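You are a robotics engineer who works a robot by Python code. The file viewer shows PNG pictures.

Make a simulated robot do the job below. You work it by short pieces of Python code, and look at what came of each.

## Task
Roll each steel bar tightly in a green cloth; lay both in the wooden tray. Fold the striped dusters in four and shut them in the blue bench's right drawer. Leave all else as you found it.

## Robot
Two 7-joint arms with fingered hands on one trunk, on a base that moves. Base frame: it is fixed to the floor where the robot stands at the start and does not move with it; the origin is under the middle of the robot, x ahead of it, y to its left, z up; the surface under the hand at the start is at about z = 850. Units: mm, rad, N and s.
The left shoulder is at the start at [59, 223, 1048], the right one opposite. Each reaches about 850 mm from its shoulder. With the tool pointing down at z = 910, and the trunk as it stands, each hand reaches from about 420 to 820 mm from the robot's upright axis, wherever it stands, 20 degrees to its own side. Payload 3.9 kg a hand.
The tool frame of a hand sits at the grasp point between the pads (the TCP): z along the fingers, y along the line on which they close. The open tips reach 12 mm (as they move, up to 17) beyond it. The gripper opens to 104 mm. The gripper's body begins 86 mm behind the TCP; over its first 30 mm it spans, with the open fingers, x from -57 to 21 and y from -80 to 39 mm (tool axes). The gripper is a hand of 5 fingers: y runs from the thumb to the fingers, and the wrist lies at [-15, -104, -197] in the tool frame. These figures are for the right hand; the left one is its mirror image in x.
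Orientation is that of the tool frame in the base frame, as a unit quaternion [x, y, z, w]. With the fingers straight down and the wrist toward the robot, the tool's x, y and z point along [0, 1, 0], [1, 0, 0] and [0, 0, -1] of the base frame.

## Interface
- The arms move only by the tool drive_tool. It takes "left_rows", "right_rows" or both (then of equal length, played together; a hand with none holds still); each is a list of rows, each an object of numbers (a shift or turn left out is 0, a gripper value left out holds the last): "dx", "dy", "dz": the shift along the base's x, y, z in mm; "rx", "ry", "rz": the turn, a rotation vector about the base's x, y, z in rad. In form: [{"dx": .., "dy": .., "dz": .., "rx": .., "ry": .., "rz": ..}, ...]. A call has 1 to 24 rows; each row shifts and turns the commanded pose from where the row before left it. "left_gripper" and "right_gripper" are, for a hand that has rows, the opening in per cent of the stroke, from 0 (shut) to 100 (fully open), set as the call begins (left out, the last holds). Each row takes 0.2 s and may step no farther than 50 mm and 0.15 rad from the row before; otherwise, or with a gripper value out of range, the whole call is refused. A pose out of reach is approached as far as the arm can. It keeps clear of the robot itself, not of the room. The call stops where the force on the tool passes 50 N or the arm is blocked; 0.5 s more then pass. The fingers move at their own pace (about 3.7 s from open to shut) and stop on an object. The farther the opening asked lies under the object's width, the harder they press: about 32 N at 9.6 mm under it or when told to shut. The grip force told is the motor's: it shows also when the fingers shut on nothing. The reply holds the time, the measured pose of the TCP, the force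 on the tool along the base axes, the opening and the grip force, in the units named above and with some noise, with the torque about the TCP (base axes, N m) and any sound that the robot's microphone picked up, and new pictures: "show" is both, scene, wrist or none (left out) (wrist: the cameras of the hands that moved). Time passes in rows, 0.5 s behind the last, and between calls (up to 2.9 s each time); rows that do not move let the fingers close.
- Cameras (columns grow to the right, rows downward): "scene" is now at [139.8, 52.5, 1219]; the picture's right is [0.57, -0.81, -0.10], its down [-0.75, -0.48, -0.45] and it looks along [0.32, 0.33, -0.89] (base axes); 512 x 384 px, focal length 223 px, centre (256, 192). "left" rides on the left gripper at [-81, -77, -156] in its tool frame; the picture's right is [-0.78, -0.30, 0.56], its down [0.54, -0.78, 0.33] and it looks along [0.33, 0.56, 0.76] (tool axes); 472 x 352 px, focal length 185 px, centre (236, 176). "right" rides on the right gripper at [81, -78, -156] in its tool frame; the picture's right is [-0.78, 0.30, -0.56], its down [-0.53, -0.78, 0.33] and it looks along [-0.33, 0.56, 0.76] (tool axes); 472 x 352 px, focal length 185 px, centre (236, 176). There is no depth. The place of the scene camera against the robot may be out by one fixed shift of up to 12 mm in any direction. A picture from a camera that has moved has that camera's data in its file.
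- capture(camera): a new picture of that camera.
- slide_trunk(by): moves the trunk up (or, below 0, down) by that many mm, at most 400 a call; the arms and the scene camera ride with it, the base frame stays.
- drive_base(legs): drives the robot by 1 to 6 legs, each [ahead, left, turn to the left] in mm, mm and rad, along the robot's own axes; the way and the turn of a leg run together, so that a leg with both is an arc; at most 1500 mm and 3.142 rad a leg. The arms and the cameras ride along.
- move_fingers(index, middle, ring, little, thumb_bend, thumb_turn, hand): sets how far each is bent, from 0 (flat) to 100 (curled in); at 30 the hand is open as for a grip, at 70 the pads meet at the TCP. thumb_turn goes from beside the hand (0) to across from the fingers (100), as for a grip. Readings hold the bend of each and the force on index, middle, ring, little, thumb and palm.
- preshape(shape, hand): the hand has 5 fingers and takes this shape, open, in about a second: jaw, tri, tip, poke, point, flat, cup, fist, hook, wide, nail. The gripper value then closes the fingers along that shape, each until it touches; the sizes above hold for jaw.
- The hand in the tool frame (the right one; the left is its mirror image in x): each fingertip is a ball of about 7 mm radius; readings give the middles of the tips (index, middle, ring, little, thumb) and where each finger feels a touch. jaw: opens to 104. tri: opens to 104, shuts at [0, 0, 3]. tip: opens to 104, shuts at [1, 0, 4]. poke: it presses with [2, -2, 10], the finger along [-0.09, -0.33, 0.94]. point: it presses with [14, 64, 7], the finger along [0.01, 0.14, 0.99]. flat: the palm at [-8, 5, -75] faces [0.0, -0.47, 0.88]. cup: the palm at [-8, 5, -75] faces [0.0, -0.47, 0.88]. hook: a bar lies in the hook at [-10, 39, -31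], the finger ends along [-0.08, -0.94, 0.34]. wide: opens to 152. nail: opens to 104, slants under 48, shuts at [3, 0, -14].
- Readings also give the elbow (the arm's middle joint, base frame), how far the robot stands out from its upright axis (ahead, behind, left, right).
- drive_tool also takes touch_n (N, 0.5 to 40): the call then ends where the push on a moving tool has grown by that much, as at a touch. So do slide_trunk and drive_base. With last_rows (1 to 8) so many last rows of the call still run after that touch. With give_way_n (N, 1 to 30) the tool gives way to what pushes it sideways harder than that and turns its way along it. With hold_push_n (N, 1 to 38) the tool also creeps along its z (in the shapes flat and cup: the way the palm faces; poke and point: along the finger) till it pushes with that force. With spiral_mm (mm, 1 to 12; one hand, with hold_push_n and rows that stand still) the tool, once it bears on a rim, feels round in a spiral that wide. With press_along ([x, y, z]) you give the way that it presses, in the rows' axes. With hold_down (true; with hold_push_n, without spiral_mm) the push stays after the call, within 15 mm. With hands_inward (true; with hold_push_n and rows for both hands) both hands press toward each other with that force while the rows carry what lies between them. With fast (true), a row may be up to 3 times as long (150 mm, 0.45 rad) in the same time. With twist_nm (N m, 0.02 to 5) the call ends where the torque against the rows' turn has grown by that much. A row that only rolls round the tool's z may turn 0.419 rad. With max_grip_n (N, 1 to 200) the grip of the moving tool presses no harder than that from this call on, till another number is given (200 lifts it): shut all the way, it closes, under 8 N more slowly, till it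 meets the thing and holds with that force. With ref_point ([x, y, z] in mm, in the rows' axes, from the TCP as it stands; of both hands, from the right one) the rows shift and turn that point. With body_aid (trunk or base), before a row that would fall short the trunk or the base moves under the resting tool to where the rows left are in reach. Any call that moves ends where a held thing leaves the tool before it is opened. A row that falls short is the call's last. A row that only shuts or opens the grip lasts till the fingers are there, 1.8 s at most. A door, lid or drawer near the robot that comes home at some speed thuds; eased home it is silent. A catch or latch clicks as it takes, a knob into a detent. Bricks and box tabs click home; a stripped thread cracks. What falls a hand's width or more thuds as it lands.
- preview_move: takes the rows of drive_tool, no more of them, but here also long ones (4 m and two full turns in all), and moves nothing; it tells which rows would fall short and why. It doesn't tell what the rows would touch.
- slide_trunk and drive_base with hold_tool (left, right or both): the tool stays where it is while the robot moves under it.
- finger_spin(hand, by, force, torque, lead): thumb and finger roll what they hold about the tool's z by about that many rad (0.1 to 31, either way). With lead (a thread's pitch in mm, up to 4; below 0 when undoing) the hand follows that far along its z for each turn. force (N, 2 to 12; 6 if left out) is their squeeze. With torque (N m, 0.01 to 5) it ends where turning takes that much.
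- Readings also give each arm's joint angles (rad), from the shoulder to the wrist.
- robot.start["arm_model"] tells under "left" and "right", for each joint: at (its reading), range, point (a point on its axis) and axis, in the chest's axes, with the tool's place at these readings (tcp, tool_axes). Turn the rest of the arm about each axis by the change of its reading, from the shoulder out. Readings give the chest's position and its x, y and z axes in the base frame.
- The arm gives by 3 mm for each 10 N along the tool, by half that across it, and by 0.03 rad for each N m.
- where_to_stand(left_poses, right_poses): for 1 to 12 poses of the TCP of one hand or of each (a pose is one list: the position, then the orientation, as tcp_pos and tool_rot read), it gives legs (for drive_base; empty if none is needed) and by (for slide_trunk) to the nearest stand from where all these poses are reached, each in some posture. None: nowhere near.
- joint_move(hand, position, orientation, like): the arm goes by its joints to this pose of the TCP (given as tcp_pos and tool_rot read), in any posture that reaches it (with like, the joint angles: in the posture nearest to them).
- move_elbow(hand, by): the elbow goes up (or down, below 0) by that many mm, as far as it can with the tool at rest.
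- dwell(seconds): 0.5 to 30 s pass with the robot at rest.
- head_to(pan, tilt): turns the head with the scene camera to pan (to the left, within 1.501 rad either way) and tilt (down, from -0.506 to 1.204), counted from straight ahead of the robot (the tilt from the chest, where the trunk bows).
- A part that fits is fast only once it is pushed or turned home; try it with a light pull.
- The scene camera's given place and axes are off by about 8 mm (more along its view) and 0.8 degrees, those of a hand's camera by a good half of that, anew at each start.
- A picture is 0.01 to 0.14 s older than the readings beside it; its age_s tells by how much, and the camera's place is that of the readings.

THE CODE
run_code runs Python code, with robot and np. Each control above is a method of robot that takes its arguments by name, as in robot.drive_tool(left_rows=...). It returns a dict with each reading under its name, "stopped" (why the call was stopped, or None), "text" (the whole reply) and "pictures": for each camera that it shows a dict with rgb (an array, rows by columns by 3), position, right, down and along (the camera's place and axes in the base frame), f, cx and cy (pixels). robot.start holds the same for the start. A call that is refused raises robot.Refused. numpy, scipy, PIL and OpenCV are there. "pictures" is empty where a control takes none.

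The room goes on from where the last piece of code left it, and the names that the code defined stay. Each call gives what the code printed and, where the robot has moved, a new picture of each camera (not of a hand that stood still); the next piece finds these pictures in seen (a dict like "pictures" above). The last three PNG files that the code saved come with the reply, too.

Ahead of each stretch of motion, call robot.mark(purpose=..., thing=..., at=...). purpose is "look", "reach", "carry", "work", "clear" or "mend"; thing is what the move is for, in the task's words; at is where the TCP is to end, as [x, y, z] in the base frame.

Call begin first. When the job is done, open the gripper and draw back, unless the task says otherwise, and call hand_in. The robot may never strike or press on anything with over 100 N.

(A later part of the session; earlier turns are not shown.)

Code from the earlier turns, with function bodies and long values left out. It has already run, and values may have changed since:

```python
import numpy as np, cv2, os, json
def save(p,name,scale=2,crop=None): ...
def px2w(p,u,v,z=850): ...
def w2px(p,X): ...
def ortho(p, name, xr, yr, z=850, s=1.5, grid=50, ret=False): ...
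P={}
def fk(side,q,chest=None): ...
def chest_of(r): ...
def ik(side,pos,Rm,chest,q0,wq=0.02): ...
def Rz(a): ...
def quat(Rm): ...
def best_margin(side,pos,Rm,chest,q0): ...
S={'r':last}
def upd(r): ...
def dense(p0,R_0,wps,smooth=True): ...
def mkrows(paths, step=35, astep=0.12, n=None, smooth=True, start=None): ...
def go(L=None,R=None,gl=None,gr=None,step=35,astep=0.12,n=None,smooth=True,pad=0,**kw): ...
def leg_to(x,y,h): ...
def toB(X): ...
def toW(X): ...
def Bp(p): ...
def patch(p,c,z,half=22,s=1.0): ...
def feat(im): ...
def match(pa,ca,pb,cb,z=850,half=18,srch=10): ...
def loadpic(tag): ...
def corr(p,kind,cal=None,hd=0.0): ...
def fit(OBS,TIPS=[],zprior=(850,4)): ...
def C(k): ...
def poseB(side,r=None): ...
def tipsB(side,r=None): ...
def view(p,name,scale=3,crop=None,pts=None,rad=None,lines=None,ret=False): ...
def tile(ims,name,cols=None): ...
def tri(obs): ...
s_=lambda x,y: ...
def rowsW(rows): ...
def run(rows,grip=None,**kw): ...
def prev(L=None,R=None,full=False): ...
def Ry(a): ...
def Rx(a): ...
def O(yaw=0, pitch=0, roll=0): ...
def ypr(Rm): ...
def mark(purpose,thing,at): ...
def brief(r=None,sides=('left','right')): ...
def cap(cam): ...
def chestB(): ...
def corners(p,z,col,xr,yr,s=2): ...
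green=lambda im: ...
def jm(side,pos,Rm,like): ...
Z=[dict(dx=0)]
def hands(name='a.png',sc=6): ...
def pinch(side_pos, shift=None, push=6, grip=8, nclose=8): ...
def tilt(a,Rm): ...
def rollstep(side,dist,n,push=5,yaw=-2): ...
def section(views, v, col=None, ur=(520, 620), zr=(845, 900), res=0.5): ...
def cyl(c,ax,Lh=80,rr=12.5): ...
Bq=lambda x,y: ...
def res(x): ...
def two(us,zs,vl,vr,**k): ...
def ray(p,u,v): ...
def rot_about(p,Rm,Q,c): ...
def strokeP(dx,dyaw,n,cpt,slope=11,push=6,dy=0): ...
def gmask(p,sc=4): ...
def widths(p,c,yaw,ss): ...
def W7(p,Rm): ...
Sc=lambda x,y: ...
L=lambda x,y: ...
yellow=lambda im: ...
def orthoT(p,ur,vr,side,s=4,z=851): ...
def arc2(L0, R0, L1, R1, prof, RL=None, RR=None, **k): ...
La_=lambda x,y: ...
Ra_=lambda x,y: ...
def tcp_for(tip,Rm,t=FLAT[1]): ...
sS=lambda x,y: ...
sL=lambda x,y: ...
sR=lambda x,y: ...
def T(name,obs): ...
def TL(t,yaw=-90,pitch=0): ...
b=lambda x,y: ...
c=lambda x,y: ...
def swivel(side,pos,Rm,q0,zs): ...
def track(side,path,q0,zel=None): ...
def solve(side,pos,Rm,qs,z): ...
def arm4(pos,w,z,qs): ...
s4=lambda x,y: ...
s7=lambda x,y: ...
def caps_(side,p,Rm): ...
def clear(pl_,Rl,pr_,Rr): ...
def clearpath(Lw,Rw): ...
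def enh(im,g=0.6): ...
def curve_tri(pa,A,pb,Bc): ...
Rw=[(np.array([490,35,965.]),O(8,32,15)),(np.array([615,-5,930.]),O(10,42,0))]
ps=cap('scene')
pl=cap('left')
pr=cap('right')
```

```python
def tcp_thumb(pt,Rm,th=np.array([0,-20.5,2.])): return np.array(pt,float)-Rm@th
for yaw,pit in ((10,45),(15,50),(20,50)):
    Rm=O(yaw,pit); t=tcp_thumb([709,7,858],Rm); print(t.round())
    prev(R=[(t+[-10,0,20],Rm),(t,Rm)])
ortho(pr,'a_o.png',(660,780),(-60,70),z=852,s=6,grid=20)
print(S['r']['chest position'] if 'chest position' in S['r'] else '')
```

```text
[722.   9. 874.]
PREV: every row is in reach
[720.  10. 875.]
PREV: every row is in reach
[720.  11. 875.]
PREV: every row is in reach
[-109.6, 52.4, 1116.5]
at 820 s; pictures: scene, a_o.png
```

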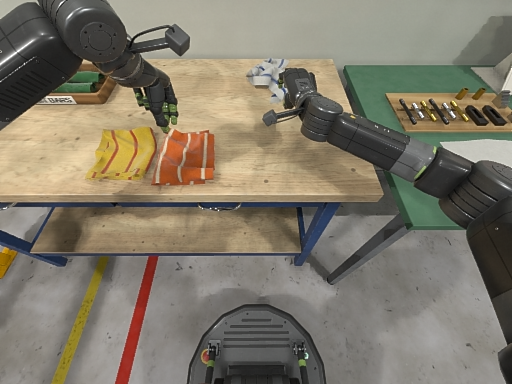

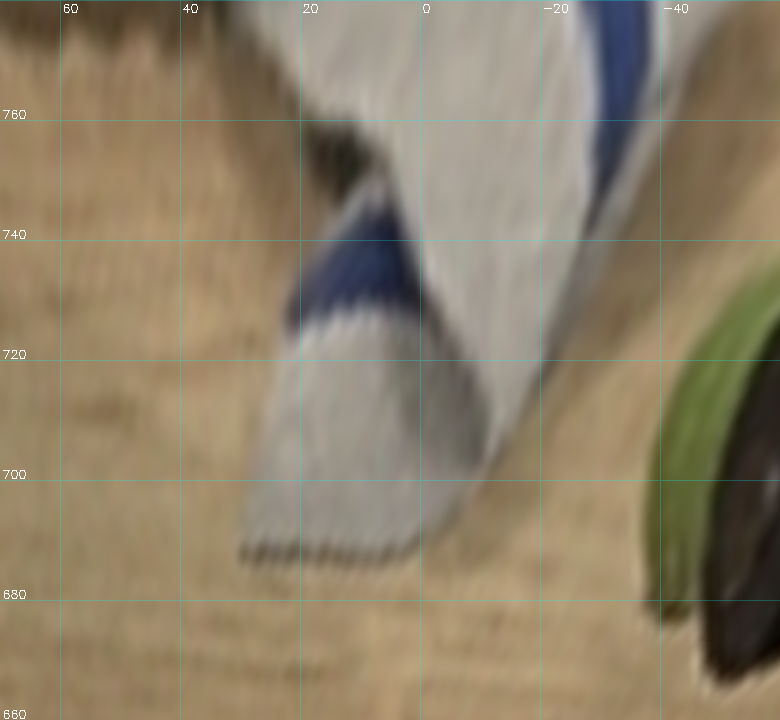

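View /workdir/runs/start0/a_o.png

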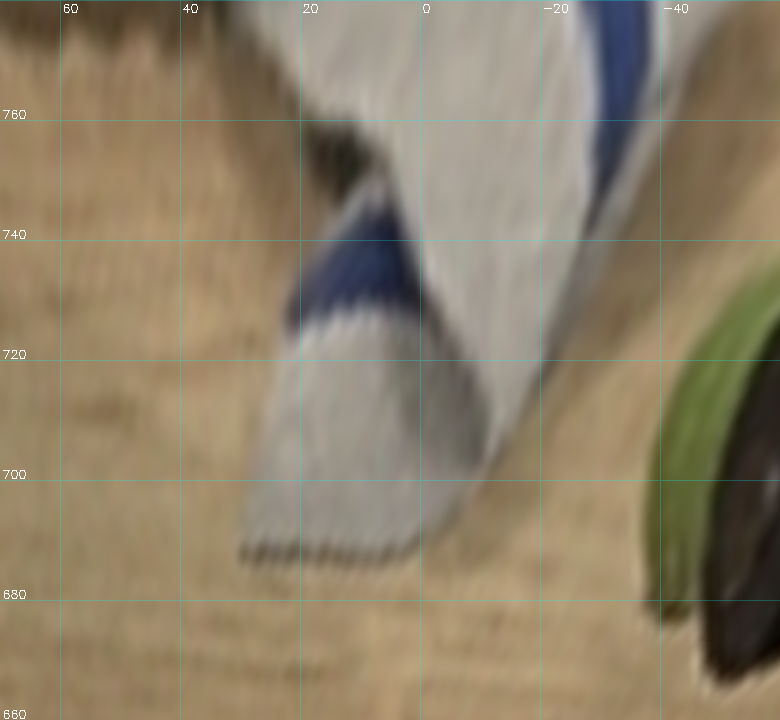

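```python
Rm=O(12,45); t=tcp_thumb([706,13,860],Rm)
mark('reach','white and blue striped duster',t)
go(R=[(t+[-25,-3,28],Rm),(t+[-3,0,9],Rm),(t+[0,0,2],Rm)],gr=26,step=25)
run({'right':Z*3},hold_push_n=4,press_along=[0,0,-1])
brief(sides=['right']); print(tipsB('right').round())
pr=cap('right'); im1=view(pr,None,5,crop=(150,130,330,290),ret=True)
mark('work','white and blue striped duster',[365,25,875])
run({'right':[dict(dx=-8),dict(dx=-16)]+[dict(dx=-24,dy=1)]*5},hold_push_n=4,press_along=[0,0,-1])
brief(sides=['right']); print(tipsB('right').round())
ps=cap('scene'); pr=cap('right')
tile([im1,view(pr,None,5,crop=(150,130,330,290),ret=True)],'a_lr.png',2)
```

```text
t 823.0 stopped: None
  right [718.1  15.  873.9] [11.8 45.  -0. ] F [-0.4 -0.5  2.2] gap 27.2 grip 0.0 ff [0.0, 0.0, 0.0, 0.1, 0.0, 0.0] elb [ 244. -181.  988.] m 0.56 j2
[[734.  27. 886.]
 [737.   9. 885.]
 [680. -18. 908.]
 [677. -30. 912.]
 [707.  12. 857.]]
t 825.0 stopped: None
  right [573.7  20.3 874.4] [11.6 45.2  0.2] F [ 0.3 -0.7  6. ] gap 26.2 grip 0.1 ff [0.0, 0.0, 0.0, 0.0, 0.1, 0.0] elb [ 187. -283.  941.] m 0.88 j2
[[589.  32. 886.]
 [592.  14. 886.]
 [535. -13. 908.]
 [532. -25. 912.]
 [562.  18. 858.]]
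at 825 s; pictures: scene, right, a_lr.png
```

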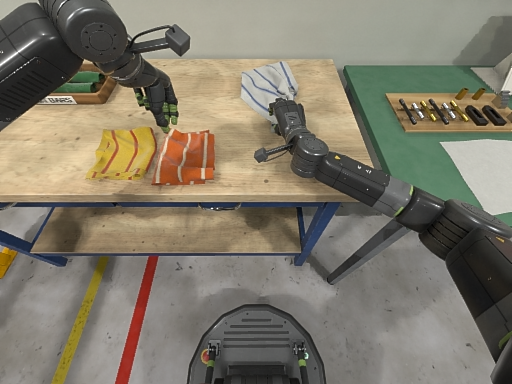

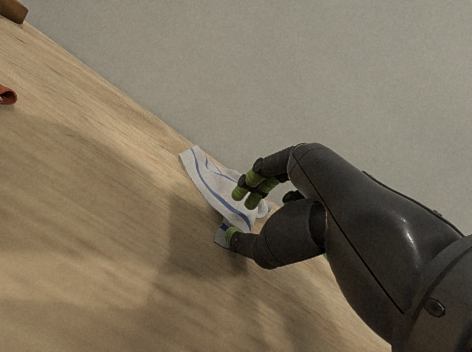

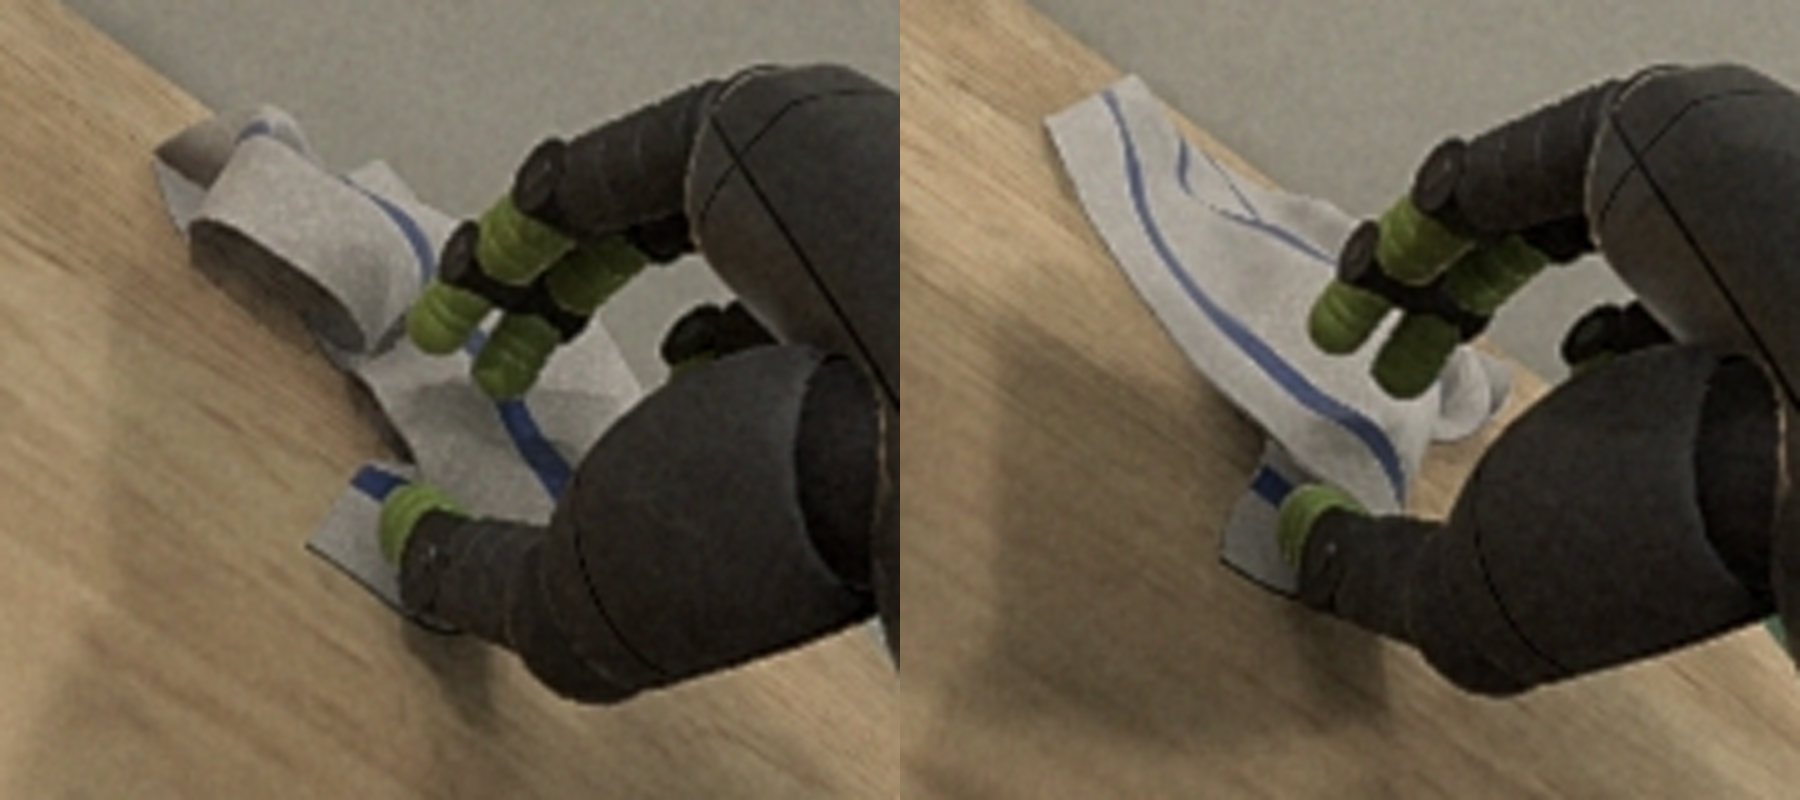

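```python
pR,RR=poseB('right',S['r'])
prev(R=[(np.array([345,45,874.]),O(20,45)),(np.array([305,45,876.]),O(20,50)),(np.array([290,50,857.]),O(20,55)),(np.array([314,50,857.]),O(20,55))])
print(S['r']['trunk travel left (down, up)'] if 'trunk travel left (down, up)' in S['r'] else [k for k in S['r']])
run({'right':[dict(dx=-24,dy=3,rz=0.012)]*8+[dict(dx=-14,dy=2,rz=0.01),dict(dx=-8)]},hold_push_n=4,press_along=[0,0,-1])
brief(sides=['right']); print(tipsB('right').round())
ps=cap('scene'); pr=cap('right')
tile([view(ps,None,7,crop=(210,70,330,210),ret=True),view(pr,None,5,crop=(130,110,330,300),ret=True)],'a_lr.png',2)
tile([orthoT(p,(290,420),(-20,110),['right'],s=6,z=851) for p in (ps,pr)],'a_o.png',2)
```

```text
PREV: every row is in reach
[-232.0, 160.0]
t 827.5 stopped: None
  right [359.7  45.9 876.5] [17.6 45.3 -0.1] F [1.5 0.2 3.7] gap 28.2 grip 0.0 ff [0.0, 0.1, 0.0, 0.0, 0.0, 0.0] elb [ 103. -326.  889.] m 0.23 j4
[[374.  60. 889.]
 [379.  42. 888.]
 [325.   9. 910.]
 [323.  -4. 915.]
 [347.  42. 859.]]
at 828 s; pictures: scene, right, a_lr.png, a_o.png
```

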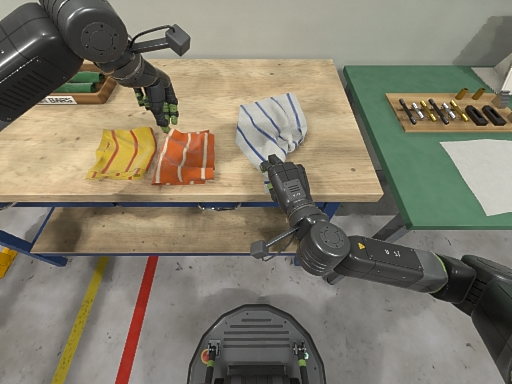

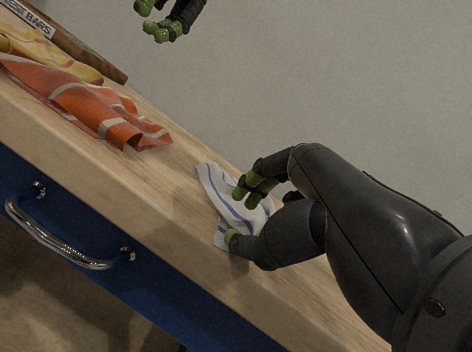

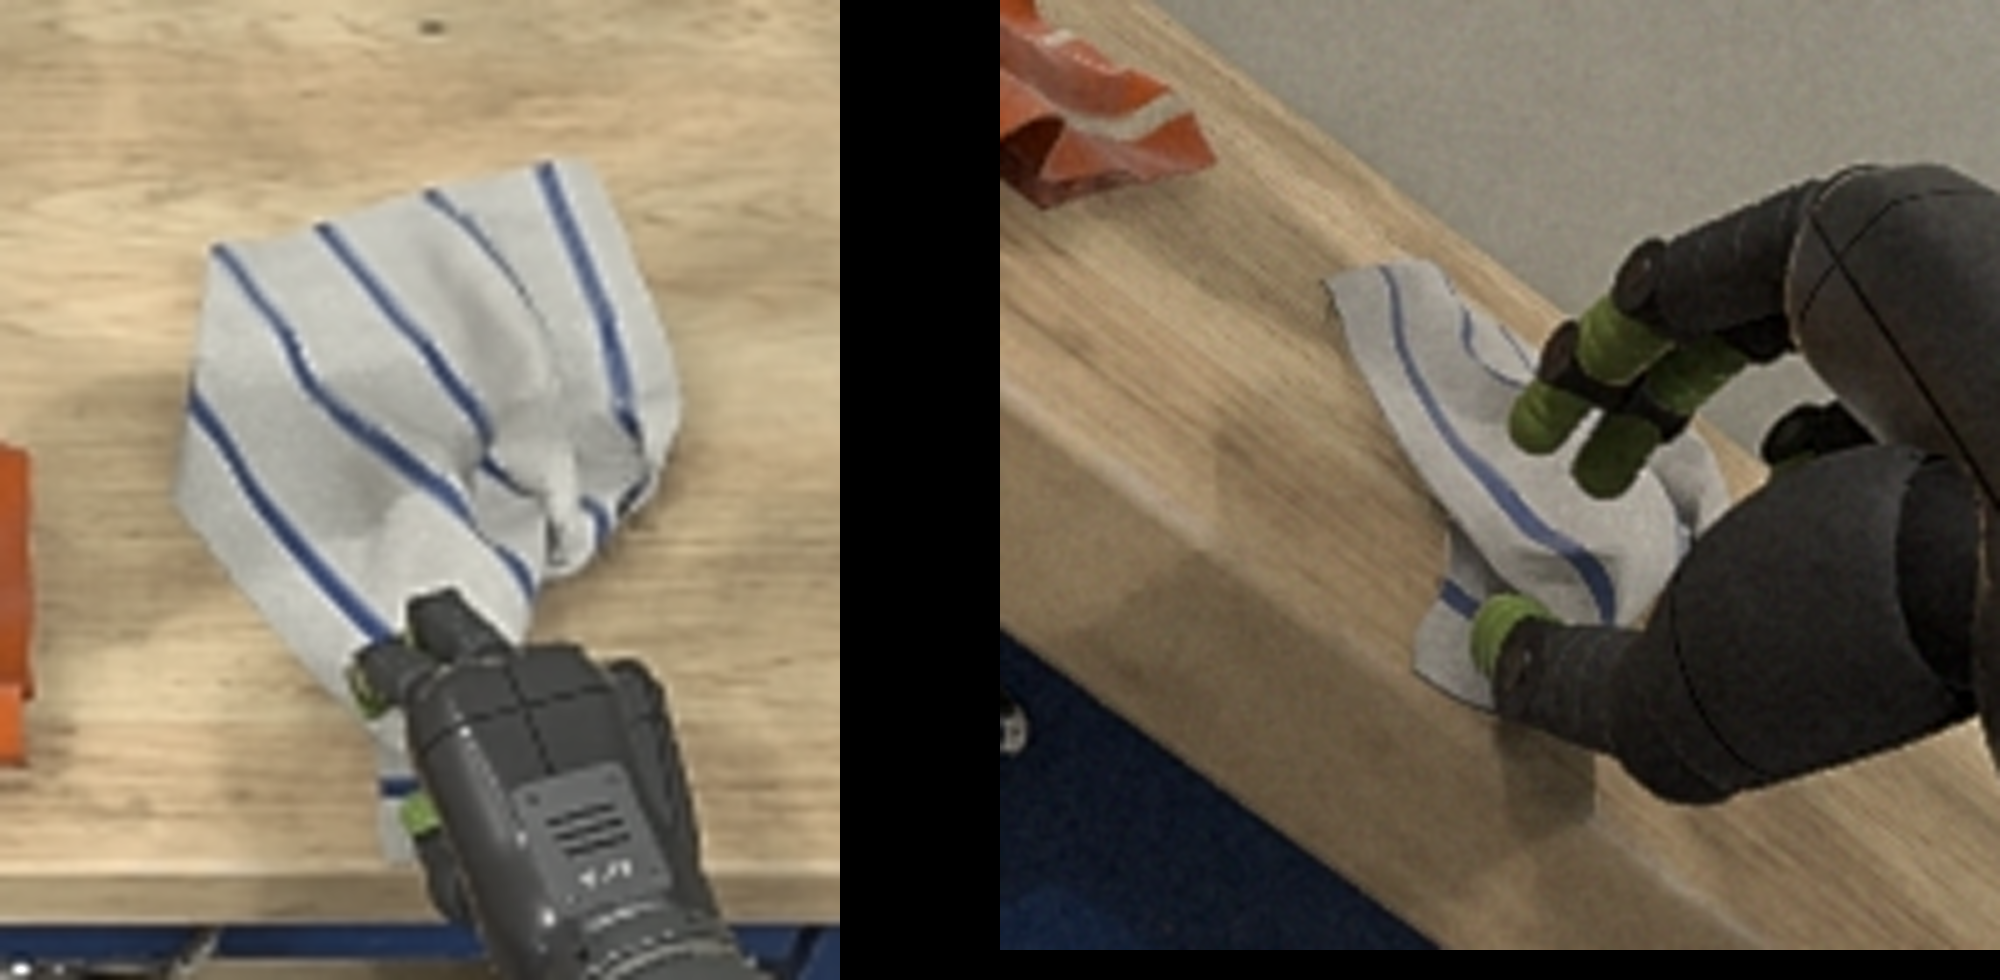

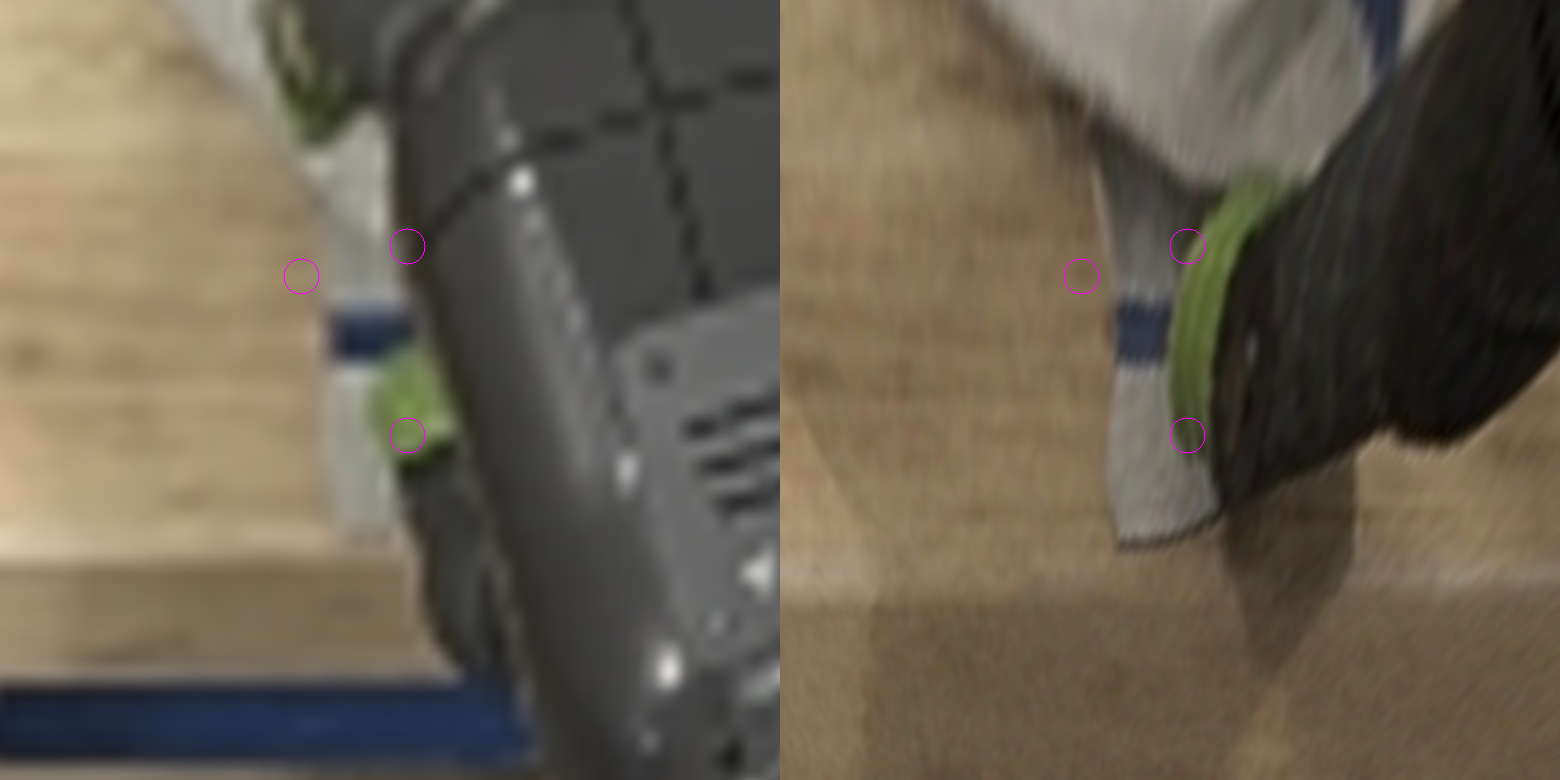

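```python
P['hdl_r']=pr
run({'right':[dict(dz=5,dx=1),dict(dx=8,dy=2),dict(dx=1,dz=-5.5)]})
brief(sides=['right'])
run({'right':[dict(dx=-8,dz=-0.3),dict(dx=-12),dict(dx=-10),dict(dx=-3,dz=3)]})
brief(sides=['right']); print(tipsB('right').round())
Rm=O(15,55)
Rw=[(np.array([308,46,886.]),O(16,49)),(np.array([280,42,874.]),O(15,54)),(np.array([275,41,858.]),Rm)]
prev(R=Rw+[(np.array([312,46,857.]),Rm)])
pr=cap('right')
tile([view(pr,None,5,crop=(130,110,330,300),ret=True),orthoT(pr,(270,400),(-20,110),['right'],s=6,z=851)],'a_o.png',2)
```

```text
t 828.6 stopped: None
  right [369.2  48.4 875.9] [17.6 45.1  0. ] F [-0.9 -0.4  3.9] gap 26.9 grip 0.0 ff [0.1, 0.0, 0.1, 0.0, 0.1, 0.0] elb [ 108. -323.  890.] m 0.26 j4
t 829.9 stopped: None
  right [336.7  48.2 875.8] [17.7 45.  -0.2] F [-0.2 -0.1  0.3] gap 28.6 grip 0.1 ff [0.1, 0.1, 0.0, 0.0, 0.1, 0.1] elb [  95. -325.  883.] m 0.18 j4
[[351.  62. 888.]
 [356.  44. 887.]
 [302.  12. 910.]
 [300.  -1. 914.]
 [322.  44. 854.]]
PREV: every row is in reach
at 830 s; pictures: scene, right, a_o.png
```

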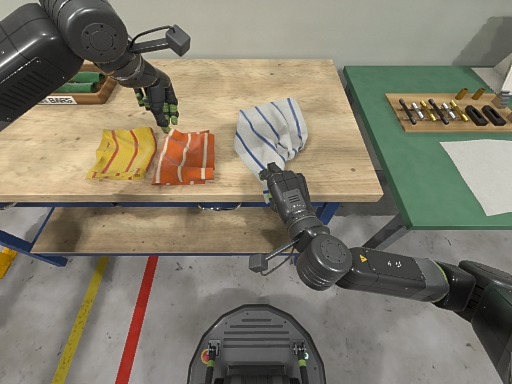

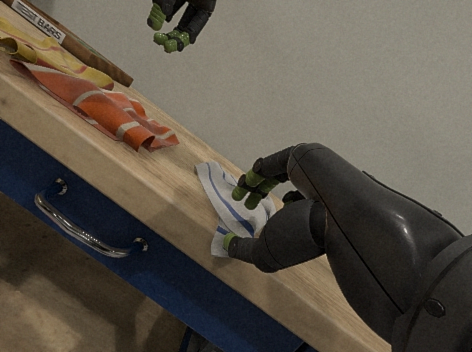

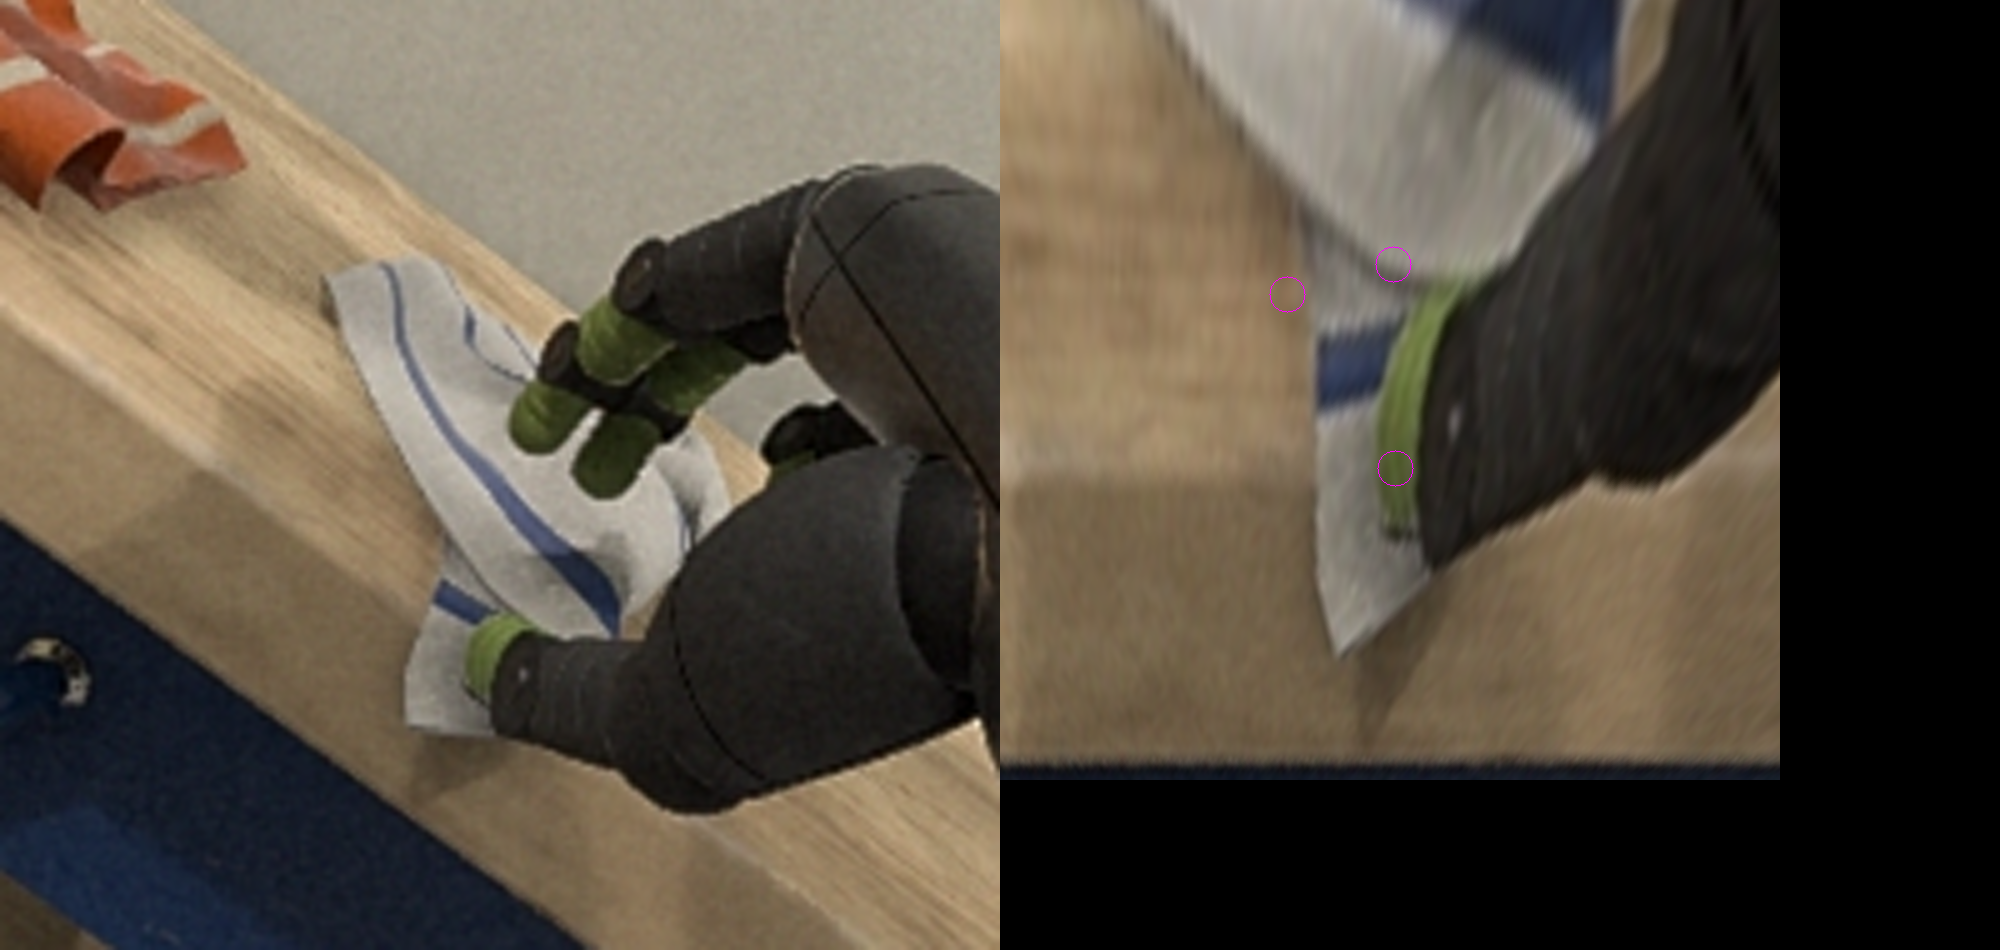

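```python
pr0=pr
mark('reach','white and blue striped duster',[311,47,853])
Rw=[(np.array([333,48,885.]),O(17,46)),(np.array([300,45,883.]),O(15,51)),(np.array([281,43,868.]),O(12,55)),(np.array([282,43,852.]),O(10,55))]
prev(R=Rw)
go(R=Rw,step=18)
brief(sides=['right']); print(tipsB('right').round())
ps=cap('scene'); pr=cap('right')
tile([view(pr,None,8,crop=(170,150,290,270),ret=True),view(ps,None,12,crop=(235,160,315,240),ret=True)],'a_o.png',2)
```

```text
PREV: every row is in reach
t 832.0 stopped: None
  right [282.2  43.5 852.7] [10.6 54.7 -0.4] F [ 0.1 -0.3 -0.3] gap 26.5 grip 0.1 ff [0.0, 0.1, 0.1, 0.0, 0.0, 0.0] elb [  39. -312.  845.] m 0.22 j4
[[296.  55. 868.]
 [299.  37. 867.]
 [238.  11. 879.]
 [234.  -2. 882.]
 [272.  41. 833.]]
at 832 s; pictures: scene, right, a_o.png
```

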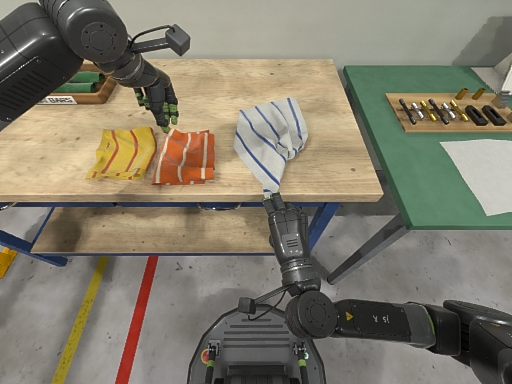

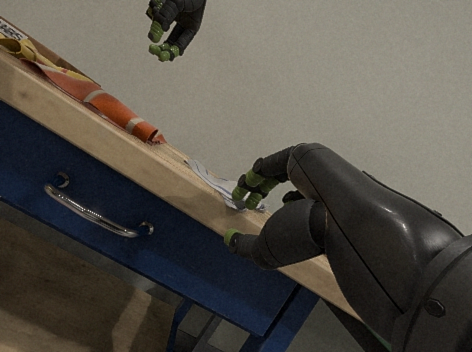

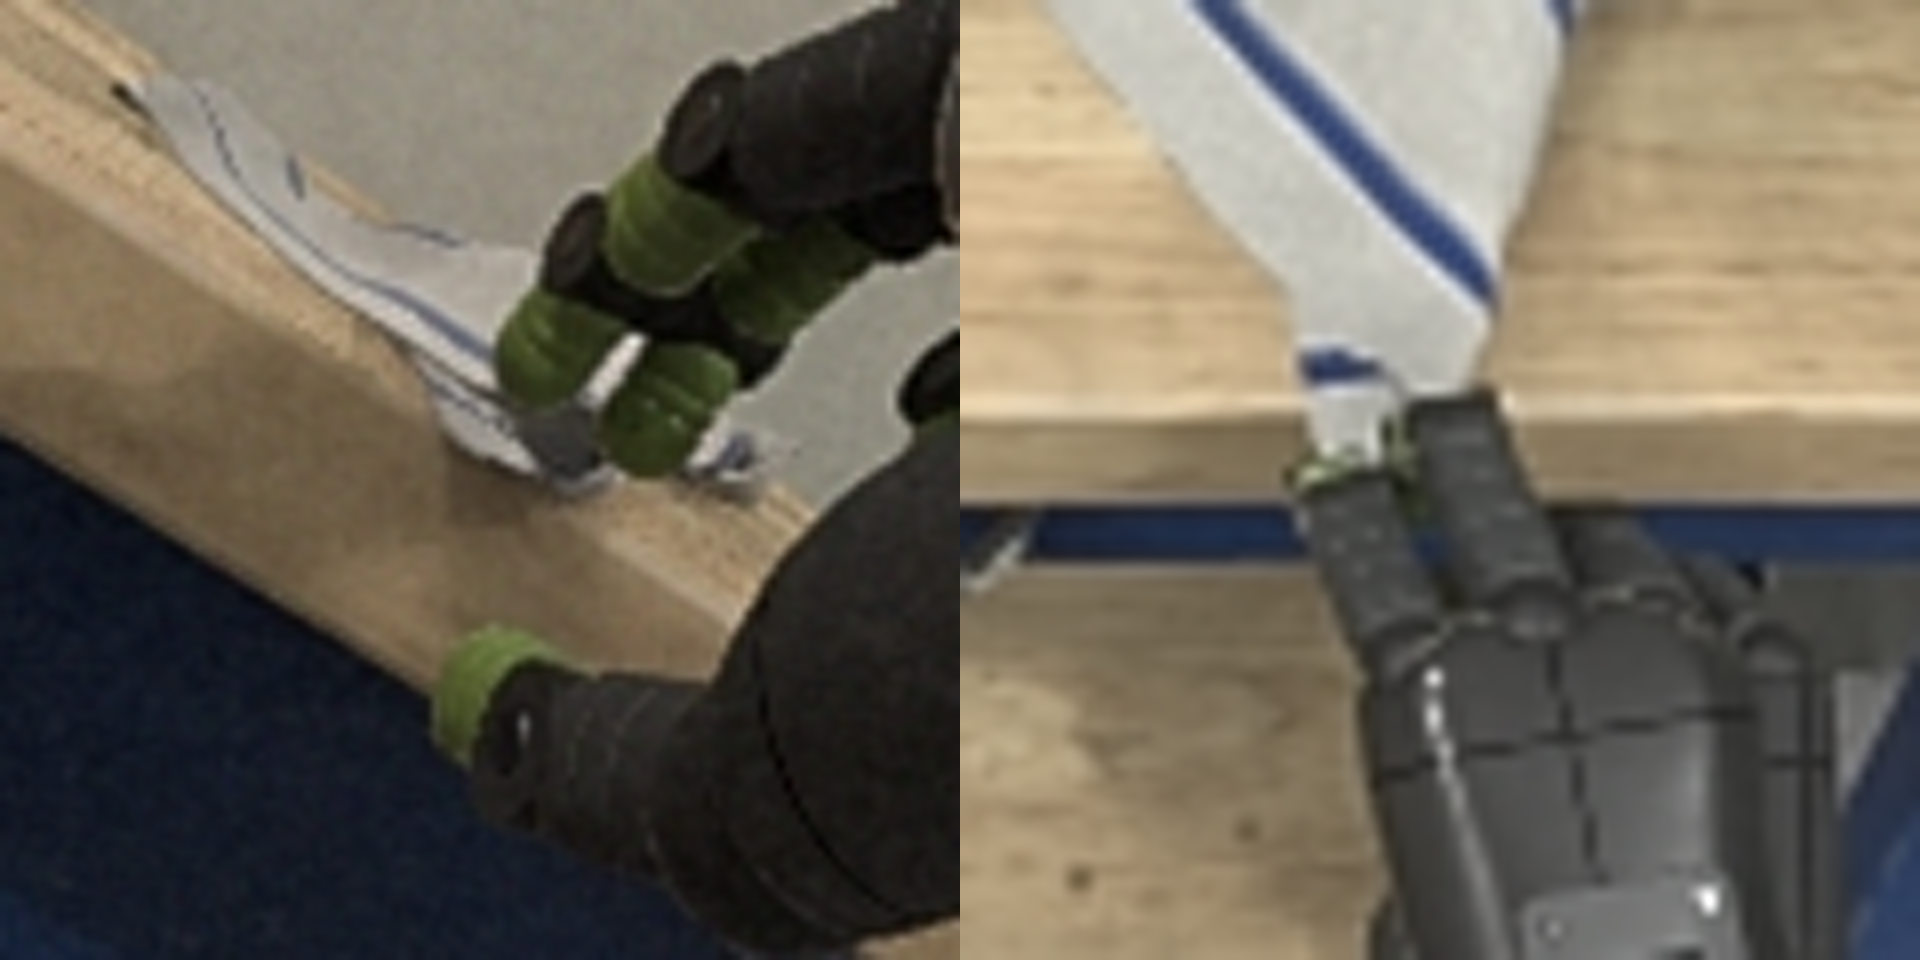

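```python
P['hdl_r2']=pr
go(R=[(np.array([307,46,854.]),O(6,55))],step=10)
run({'right':Z*4},{'right':0},max_grip_n=11)
brief(sides=['right']); print(S['r']['right_fingertips'])
pr=cap('right'); im1=view(pr,None,8,crop=(170,150,290,270),ret=True)
mark('work','white and blue striped duster',[470,0,1215])
Rw=[(np.array([309,46,875.]),O(6,55)),(np.array([345,40,945.]),O(8,52))]
prev(R=Rw); go(R=Rw,step=22)
brief(sides=['right'])
ps=cap('scene'); pr=cap('right')
tile([im1,view(pr,None,5,crop=(130,150,330,340),ret=True)],'a_o.png',2)
```

```text
t 835.9 stopped: None
  right [307.2  45.9 853.6] [ 5.8 55.2  0.4] F [0.1 0.2 0.1] gap 0.0 grip 11.0 ff [0.0, 0.1, 0.0, 0.1, 0.0, 0.1] elb [  48. -290.  836.] m 0.29 j4
[[8.5, 3.2, 3.7], [-9.3, 3.1, 4.8], [-24.9, -5.7, -63.7], [-36.3, -5.3, -69.8], [-0.3, -1.5, 4.2]]
PREV: every row is in reach
t 837.5 stopped: None
  right [345.6  40.2 945.2] [ 7.8 51.9  0.1] F [ 0.2 -0.  -0.2] gap 0.0 grip 11.5 ff [0.0, 0.0, 0.0, 0.1, 0.0, 0.0] elb [ 106. -280.  862.] m 0.12 j4
at 838 s; pictures: scene, right, a_o.png
```

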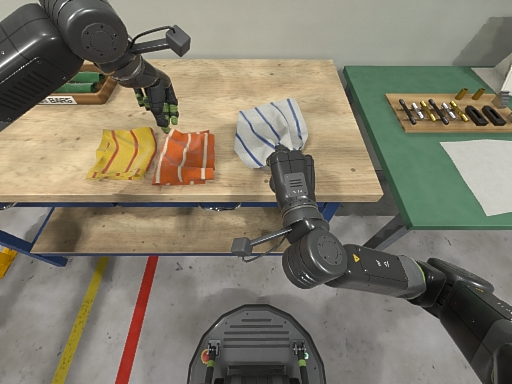

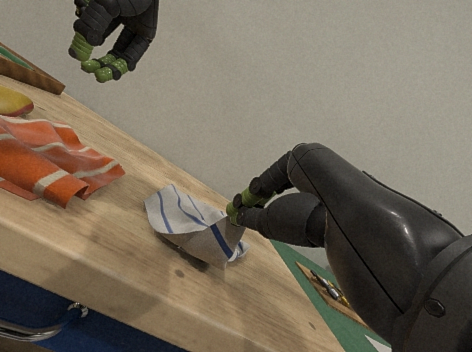

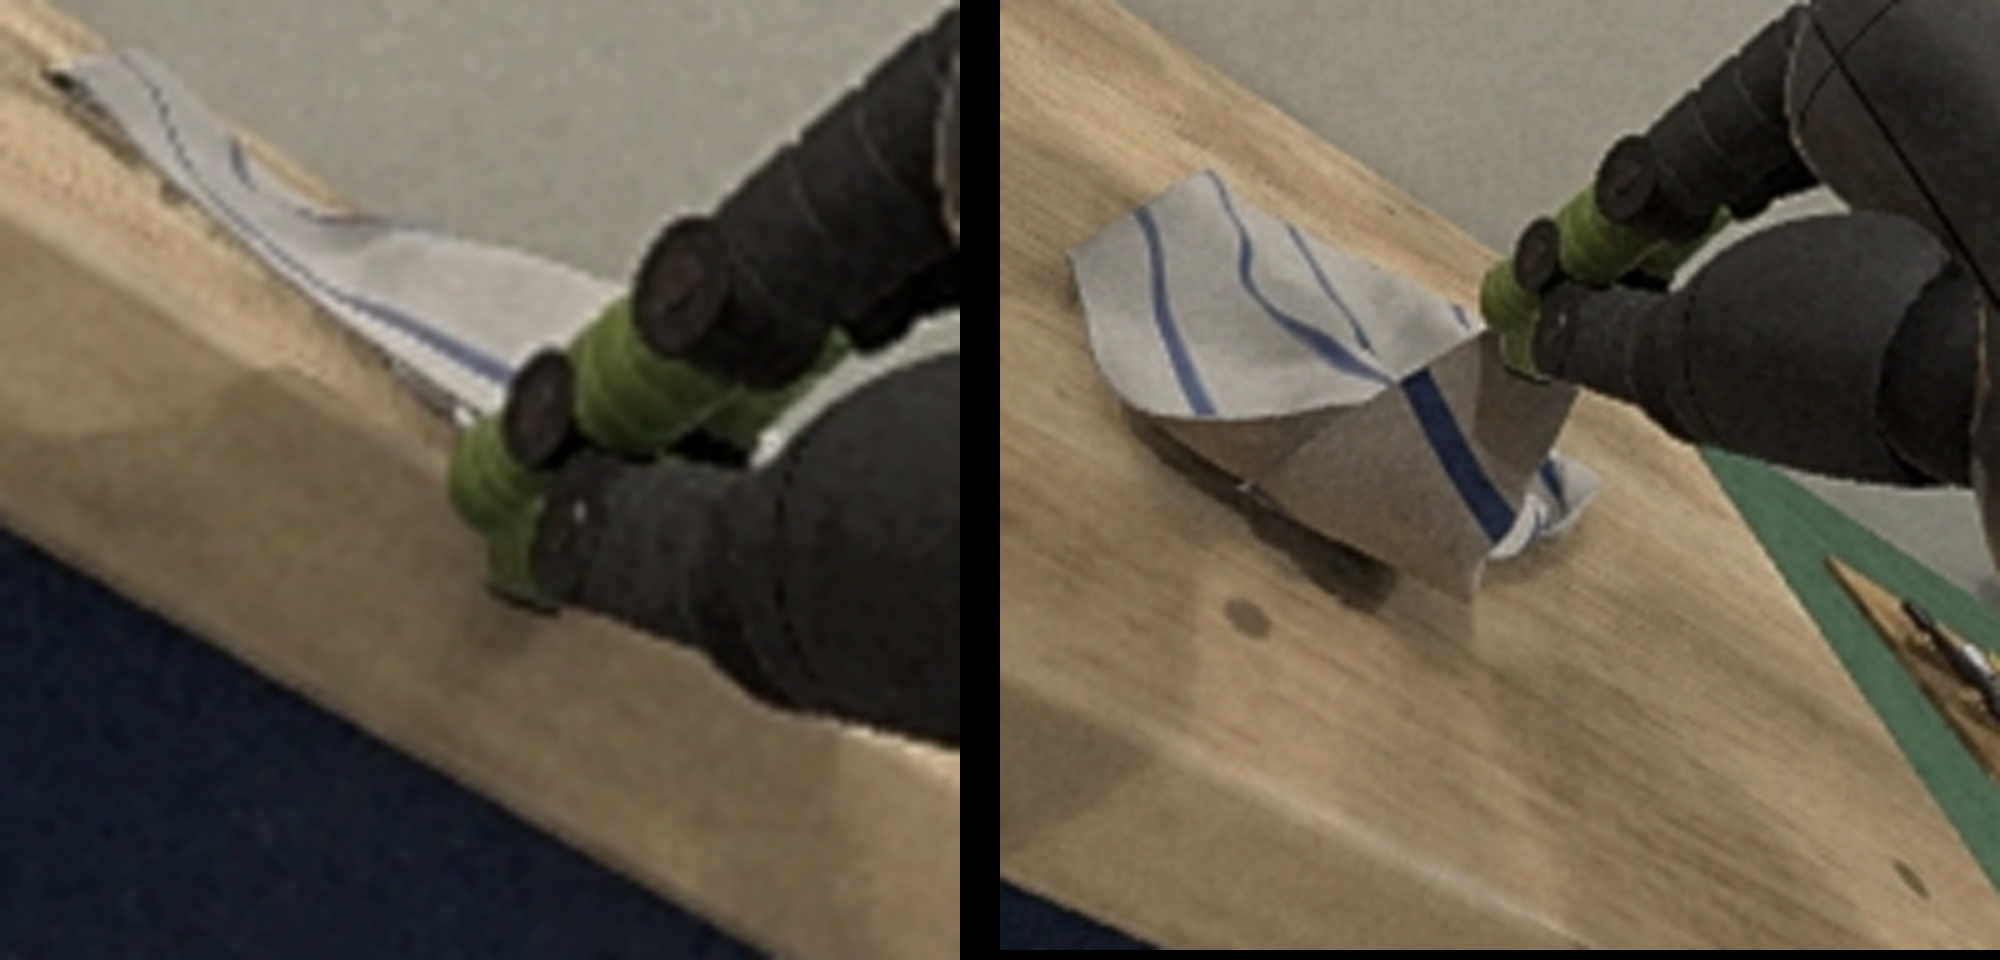

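```python
pL,RL=poseB('left',S['r'])
Rw=[(np.array([430,30,1020.]),O(10,48)),(np.array([478,10,1130.]),O(10,50)),(np.array([485,-10,1230.]),O(10,55))]
Lw=[(np.array([430,240,990.]),O(0,0,-18)),(np.array([440,200,990.]),O(0,6,-36)),(np.array([450,165,985.]),O(0,10,-52))]
clearpath(Lw,Rw); prev(L=Lw,R=Rw)
go(L=Lw,R=Rw,gl=40,step=28,pad=2)
brief(); print(S['r']['right_fingertips'])
ps=cap('scene'); pr=cap('right'); pl=cap('left'); P['bh_l0']=pl; P['bh_s0']=ps
tile([view(ps,None,5,crop=(200,0,380,200),ret=True),view(pl,None,3,crop=(140,0,472,352),ret=True)],'a_o.png',2)
```

```text
clear [(np.float64(147.8), 0, 0), (np.float64(125.5), 0, 0), (np.float64(129.2), 0, 0)]
PREV: every row is in reach
t 840.6 stopped: None
  left [450.4 164.7 985.5] [ -0.1  10.1 -52. ] F [ 0.5  0.2 -0.3] gap 41.1 grip 0.0 ff [0.0, 0.0, 0.0, 0.1, 0.0, 0.0] elb [ 127.  545. 1004.] m 0.57 j4
  right [ 484.8  -10.  1229.4] [ 9.9 54.9 -0. ] F [ 0.4 -0.2 -0.7] gap 0.0 grip 10.9 ff [0.0, 0.0, 0.0, 0.0, 0.1, 0.1] elb [ 238. -274. 1041.] m 0.48 j4
[[8.5, 3.2, 3.7], [-9.3, 3.1, 4.8], [-24.5, -4.7, -65.3], [-37.1, -5.6, -69.6], [-0.3, -1.5, 4.2]]
at 842 s; pictures: scene, right, left, a_o.png
```

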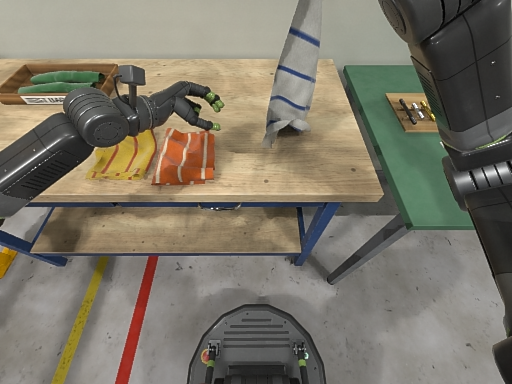

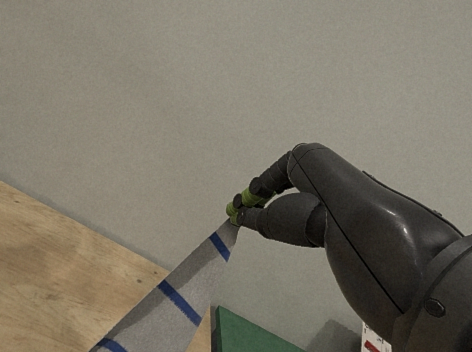

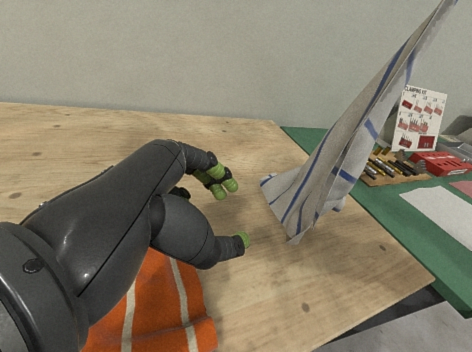

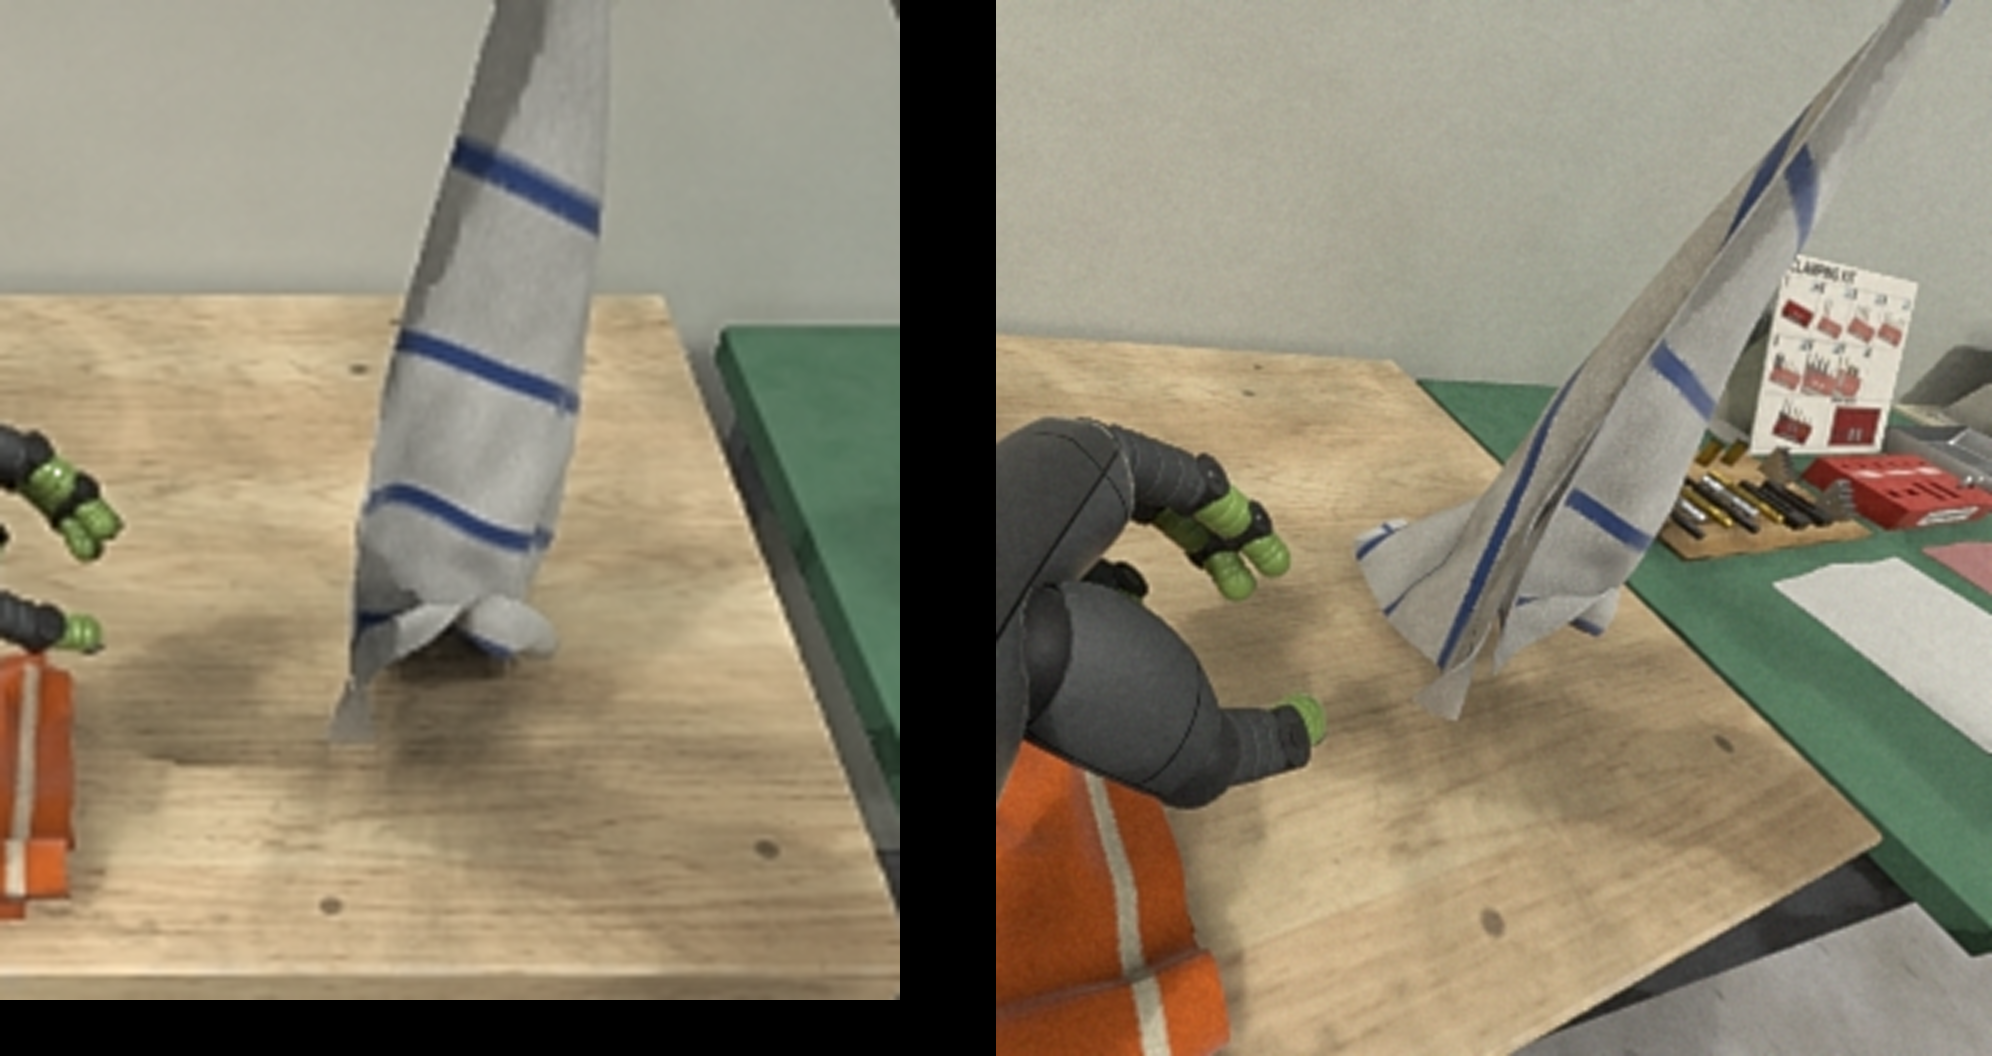

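```python
tile([enh(view(ps,None,14,crop=(255,90,325,160),ret=True),1.2),enh(view(pl,None,11,crop=(265,165,355,255),ret=True),1.0)],'b1.png',2)
T('low corner',[(ps,(200+373/5,742/5)),(pl,(140+(1457-996)/3,718/3))])
T('low corner2',[(ps,(200+331/5,742/5)),(pl,(140+(1417-996)/3,698/3))])
print(ps['position'].round(),pl['position'].round())
```

```text
low corner [454.2  27.7 879.3] [[-0.3, 0.5], [0.3, -0.9]]
low corner2 [467.8  46.5 873.5] [[0.8, -1.6], [-0.8, 2.7]]
[  30.   78. 1310.] [ 345.  234. 1131.]
at 842 s; pictures: b1.png
```

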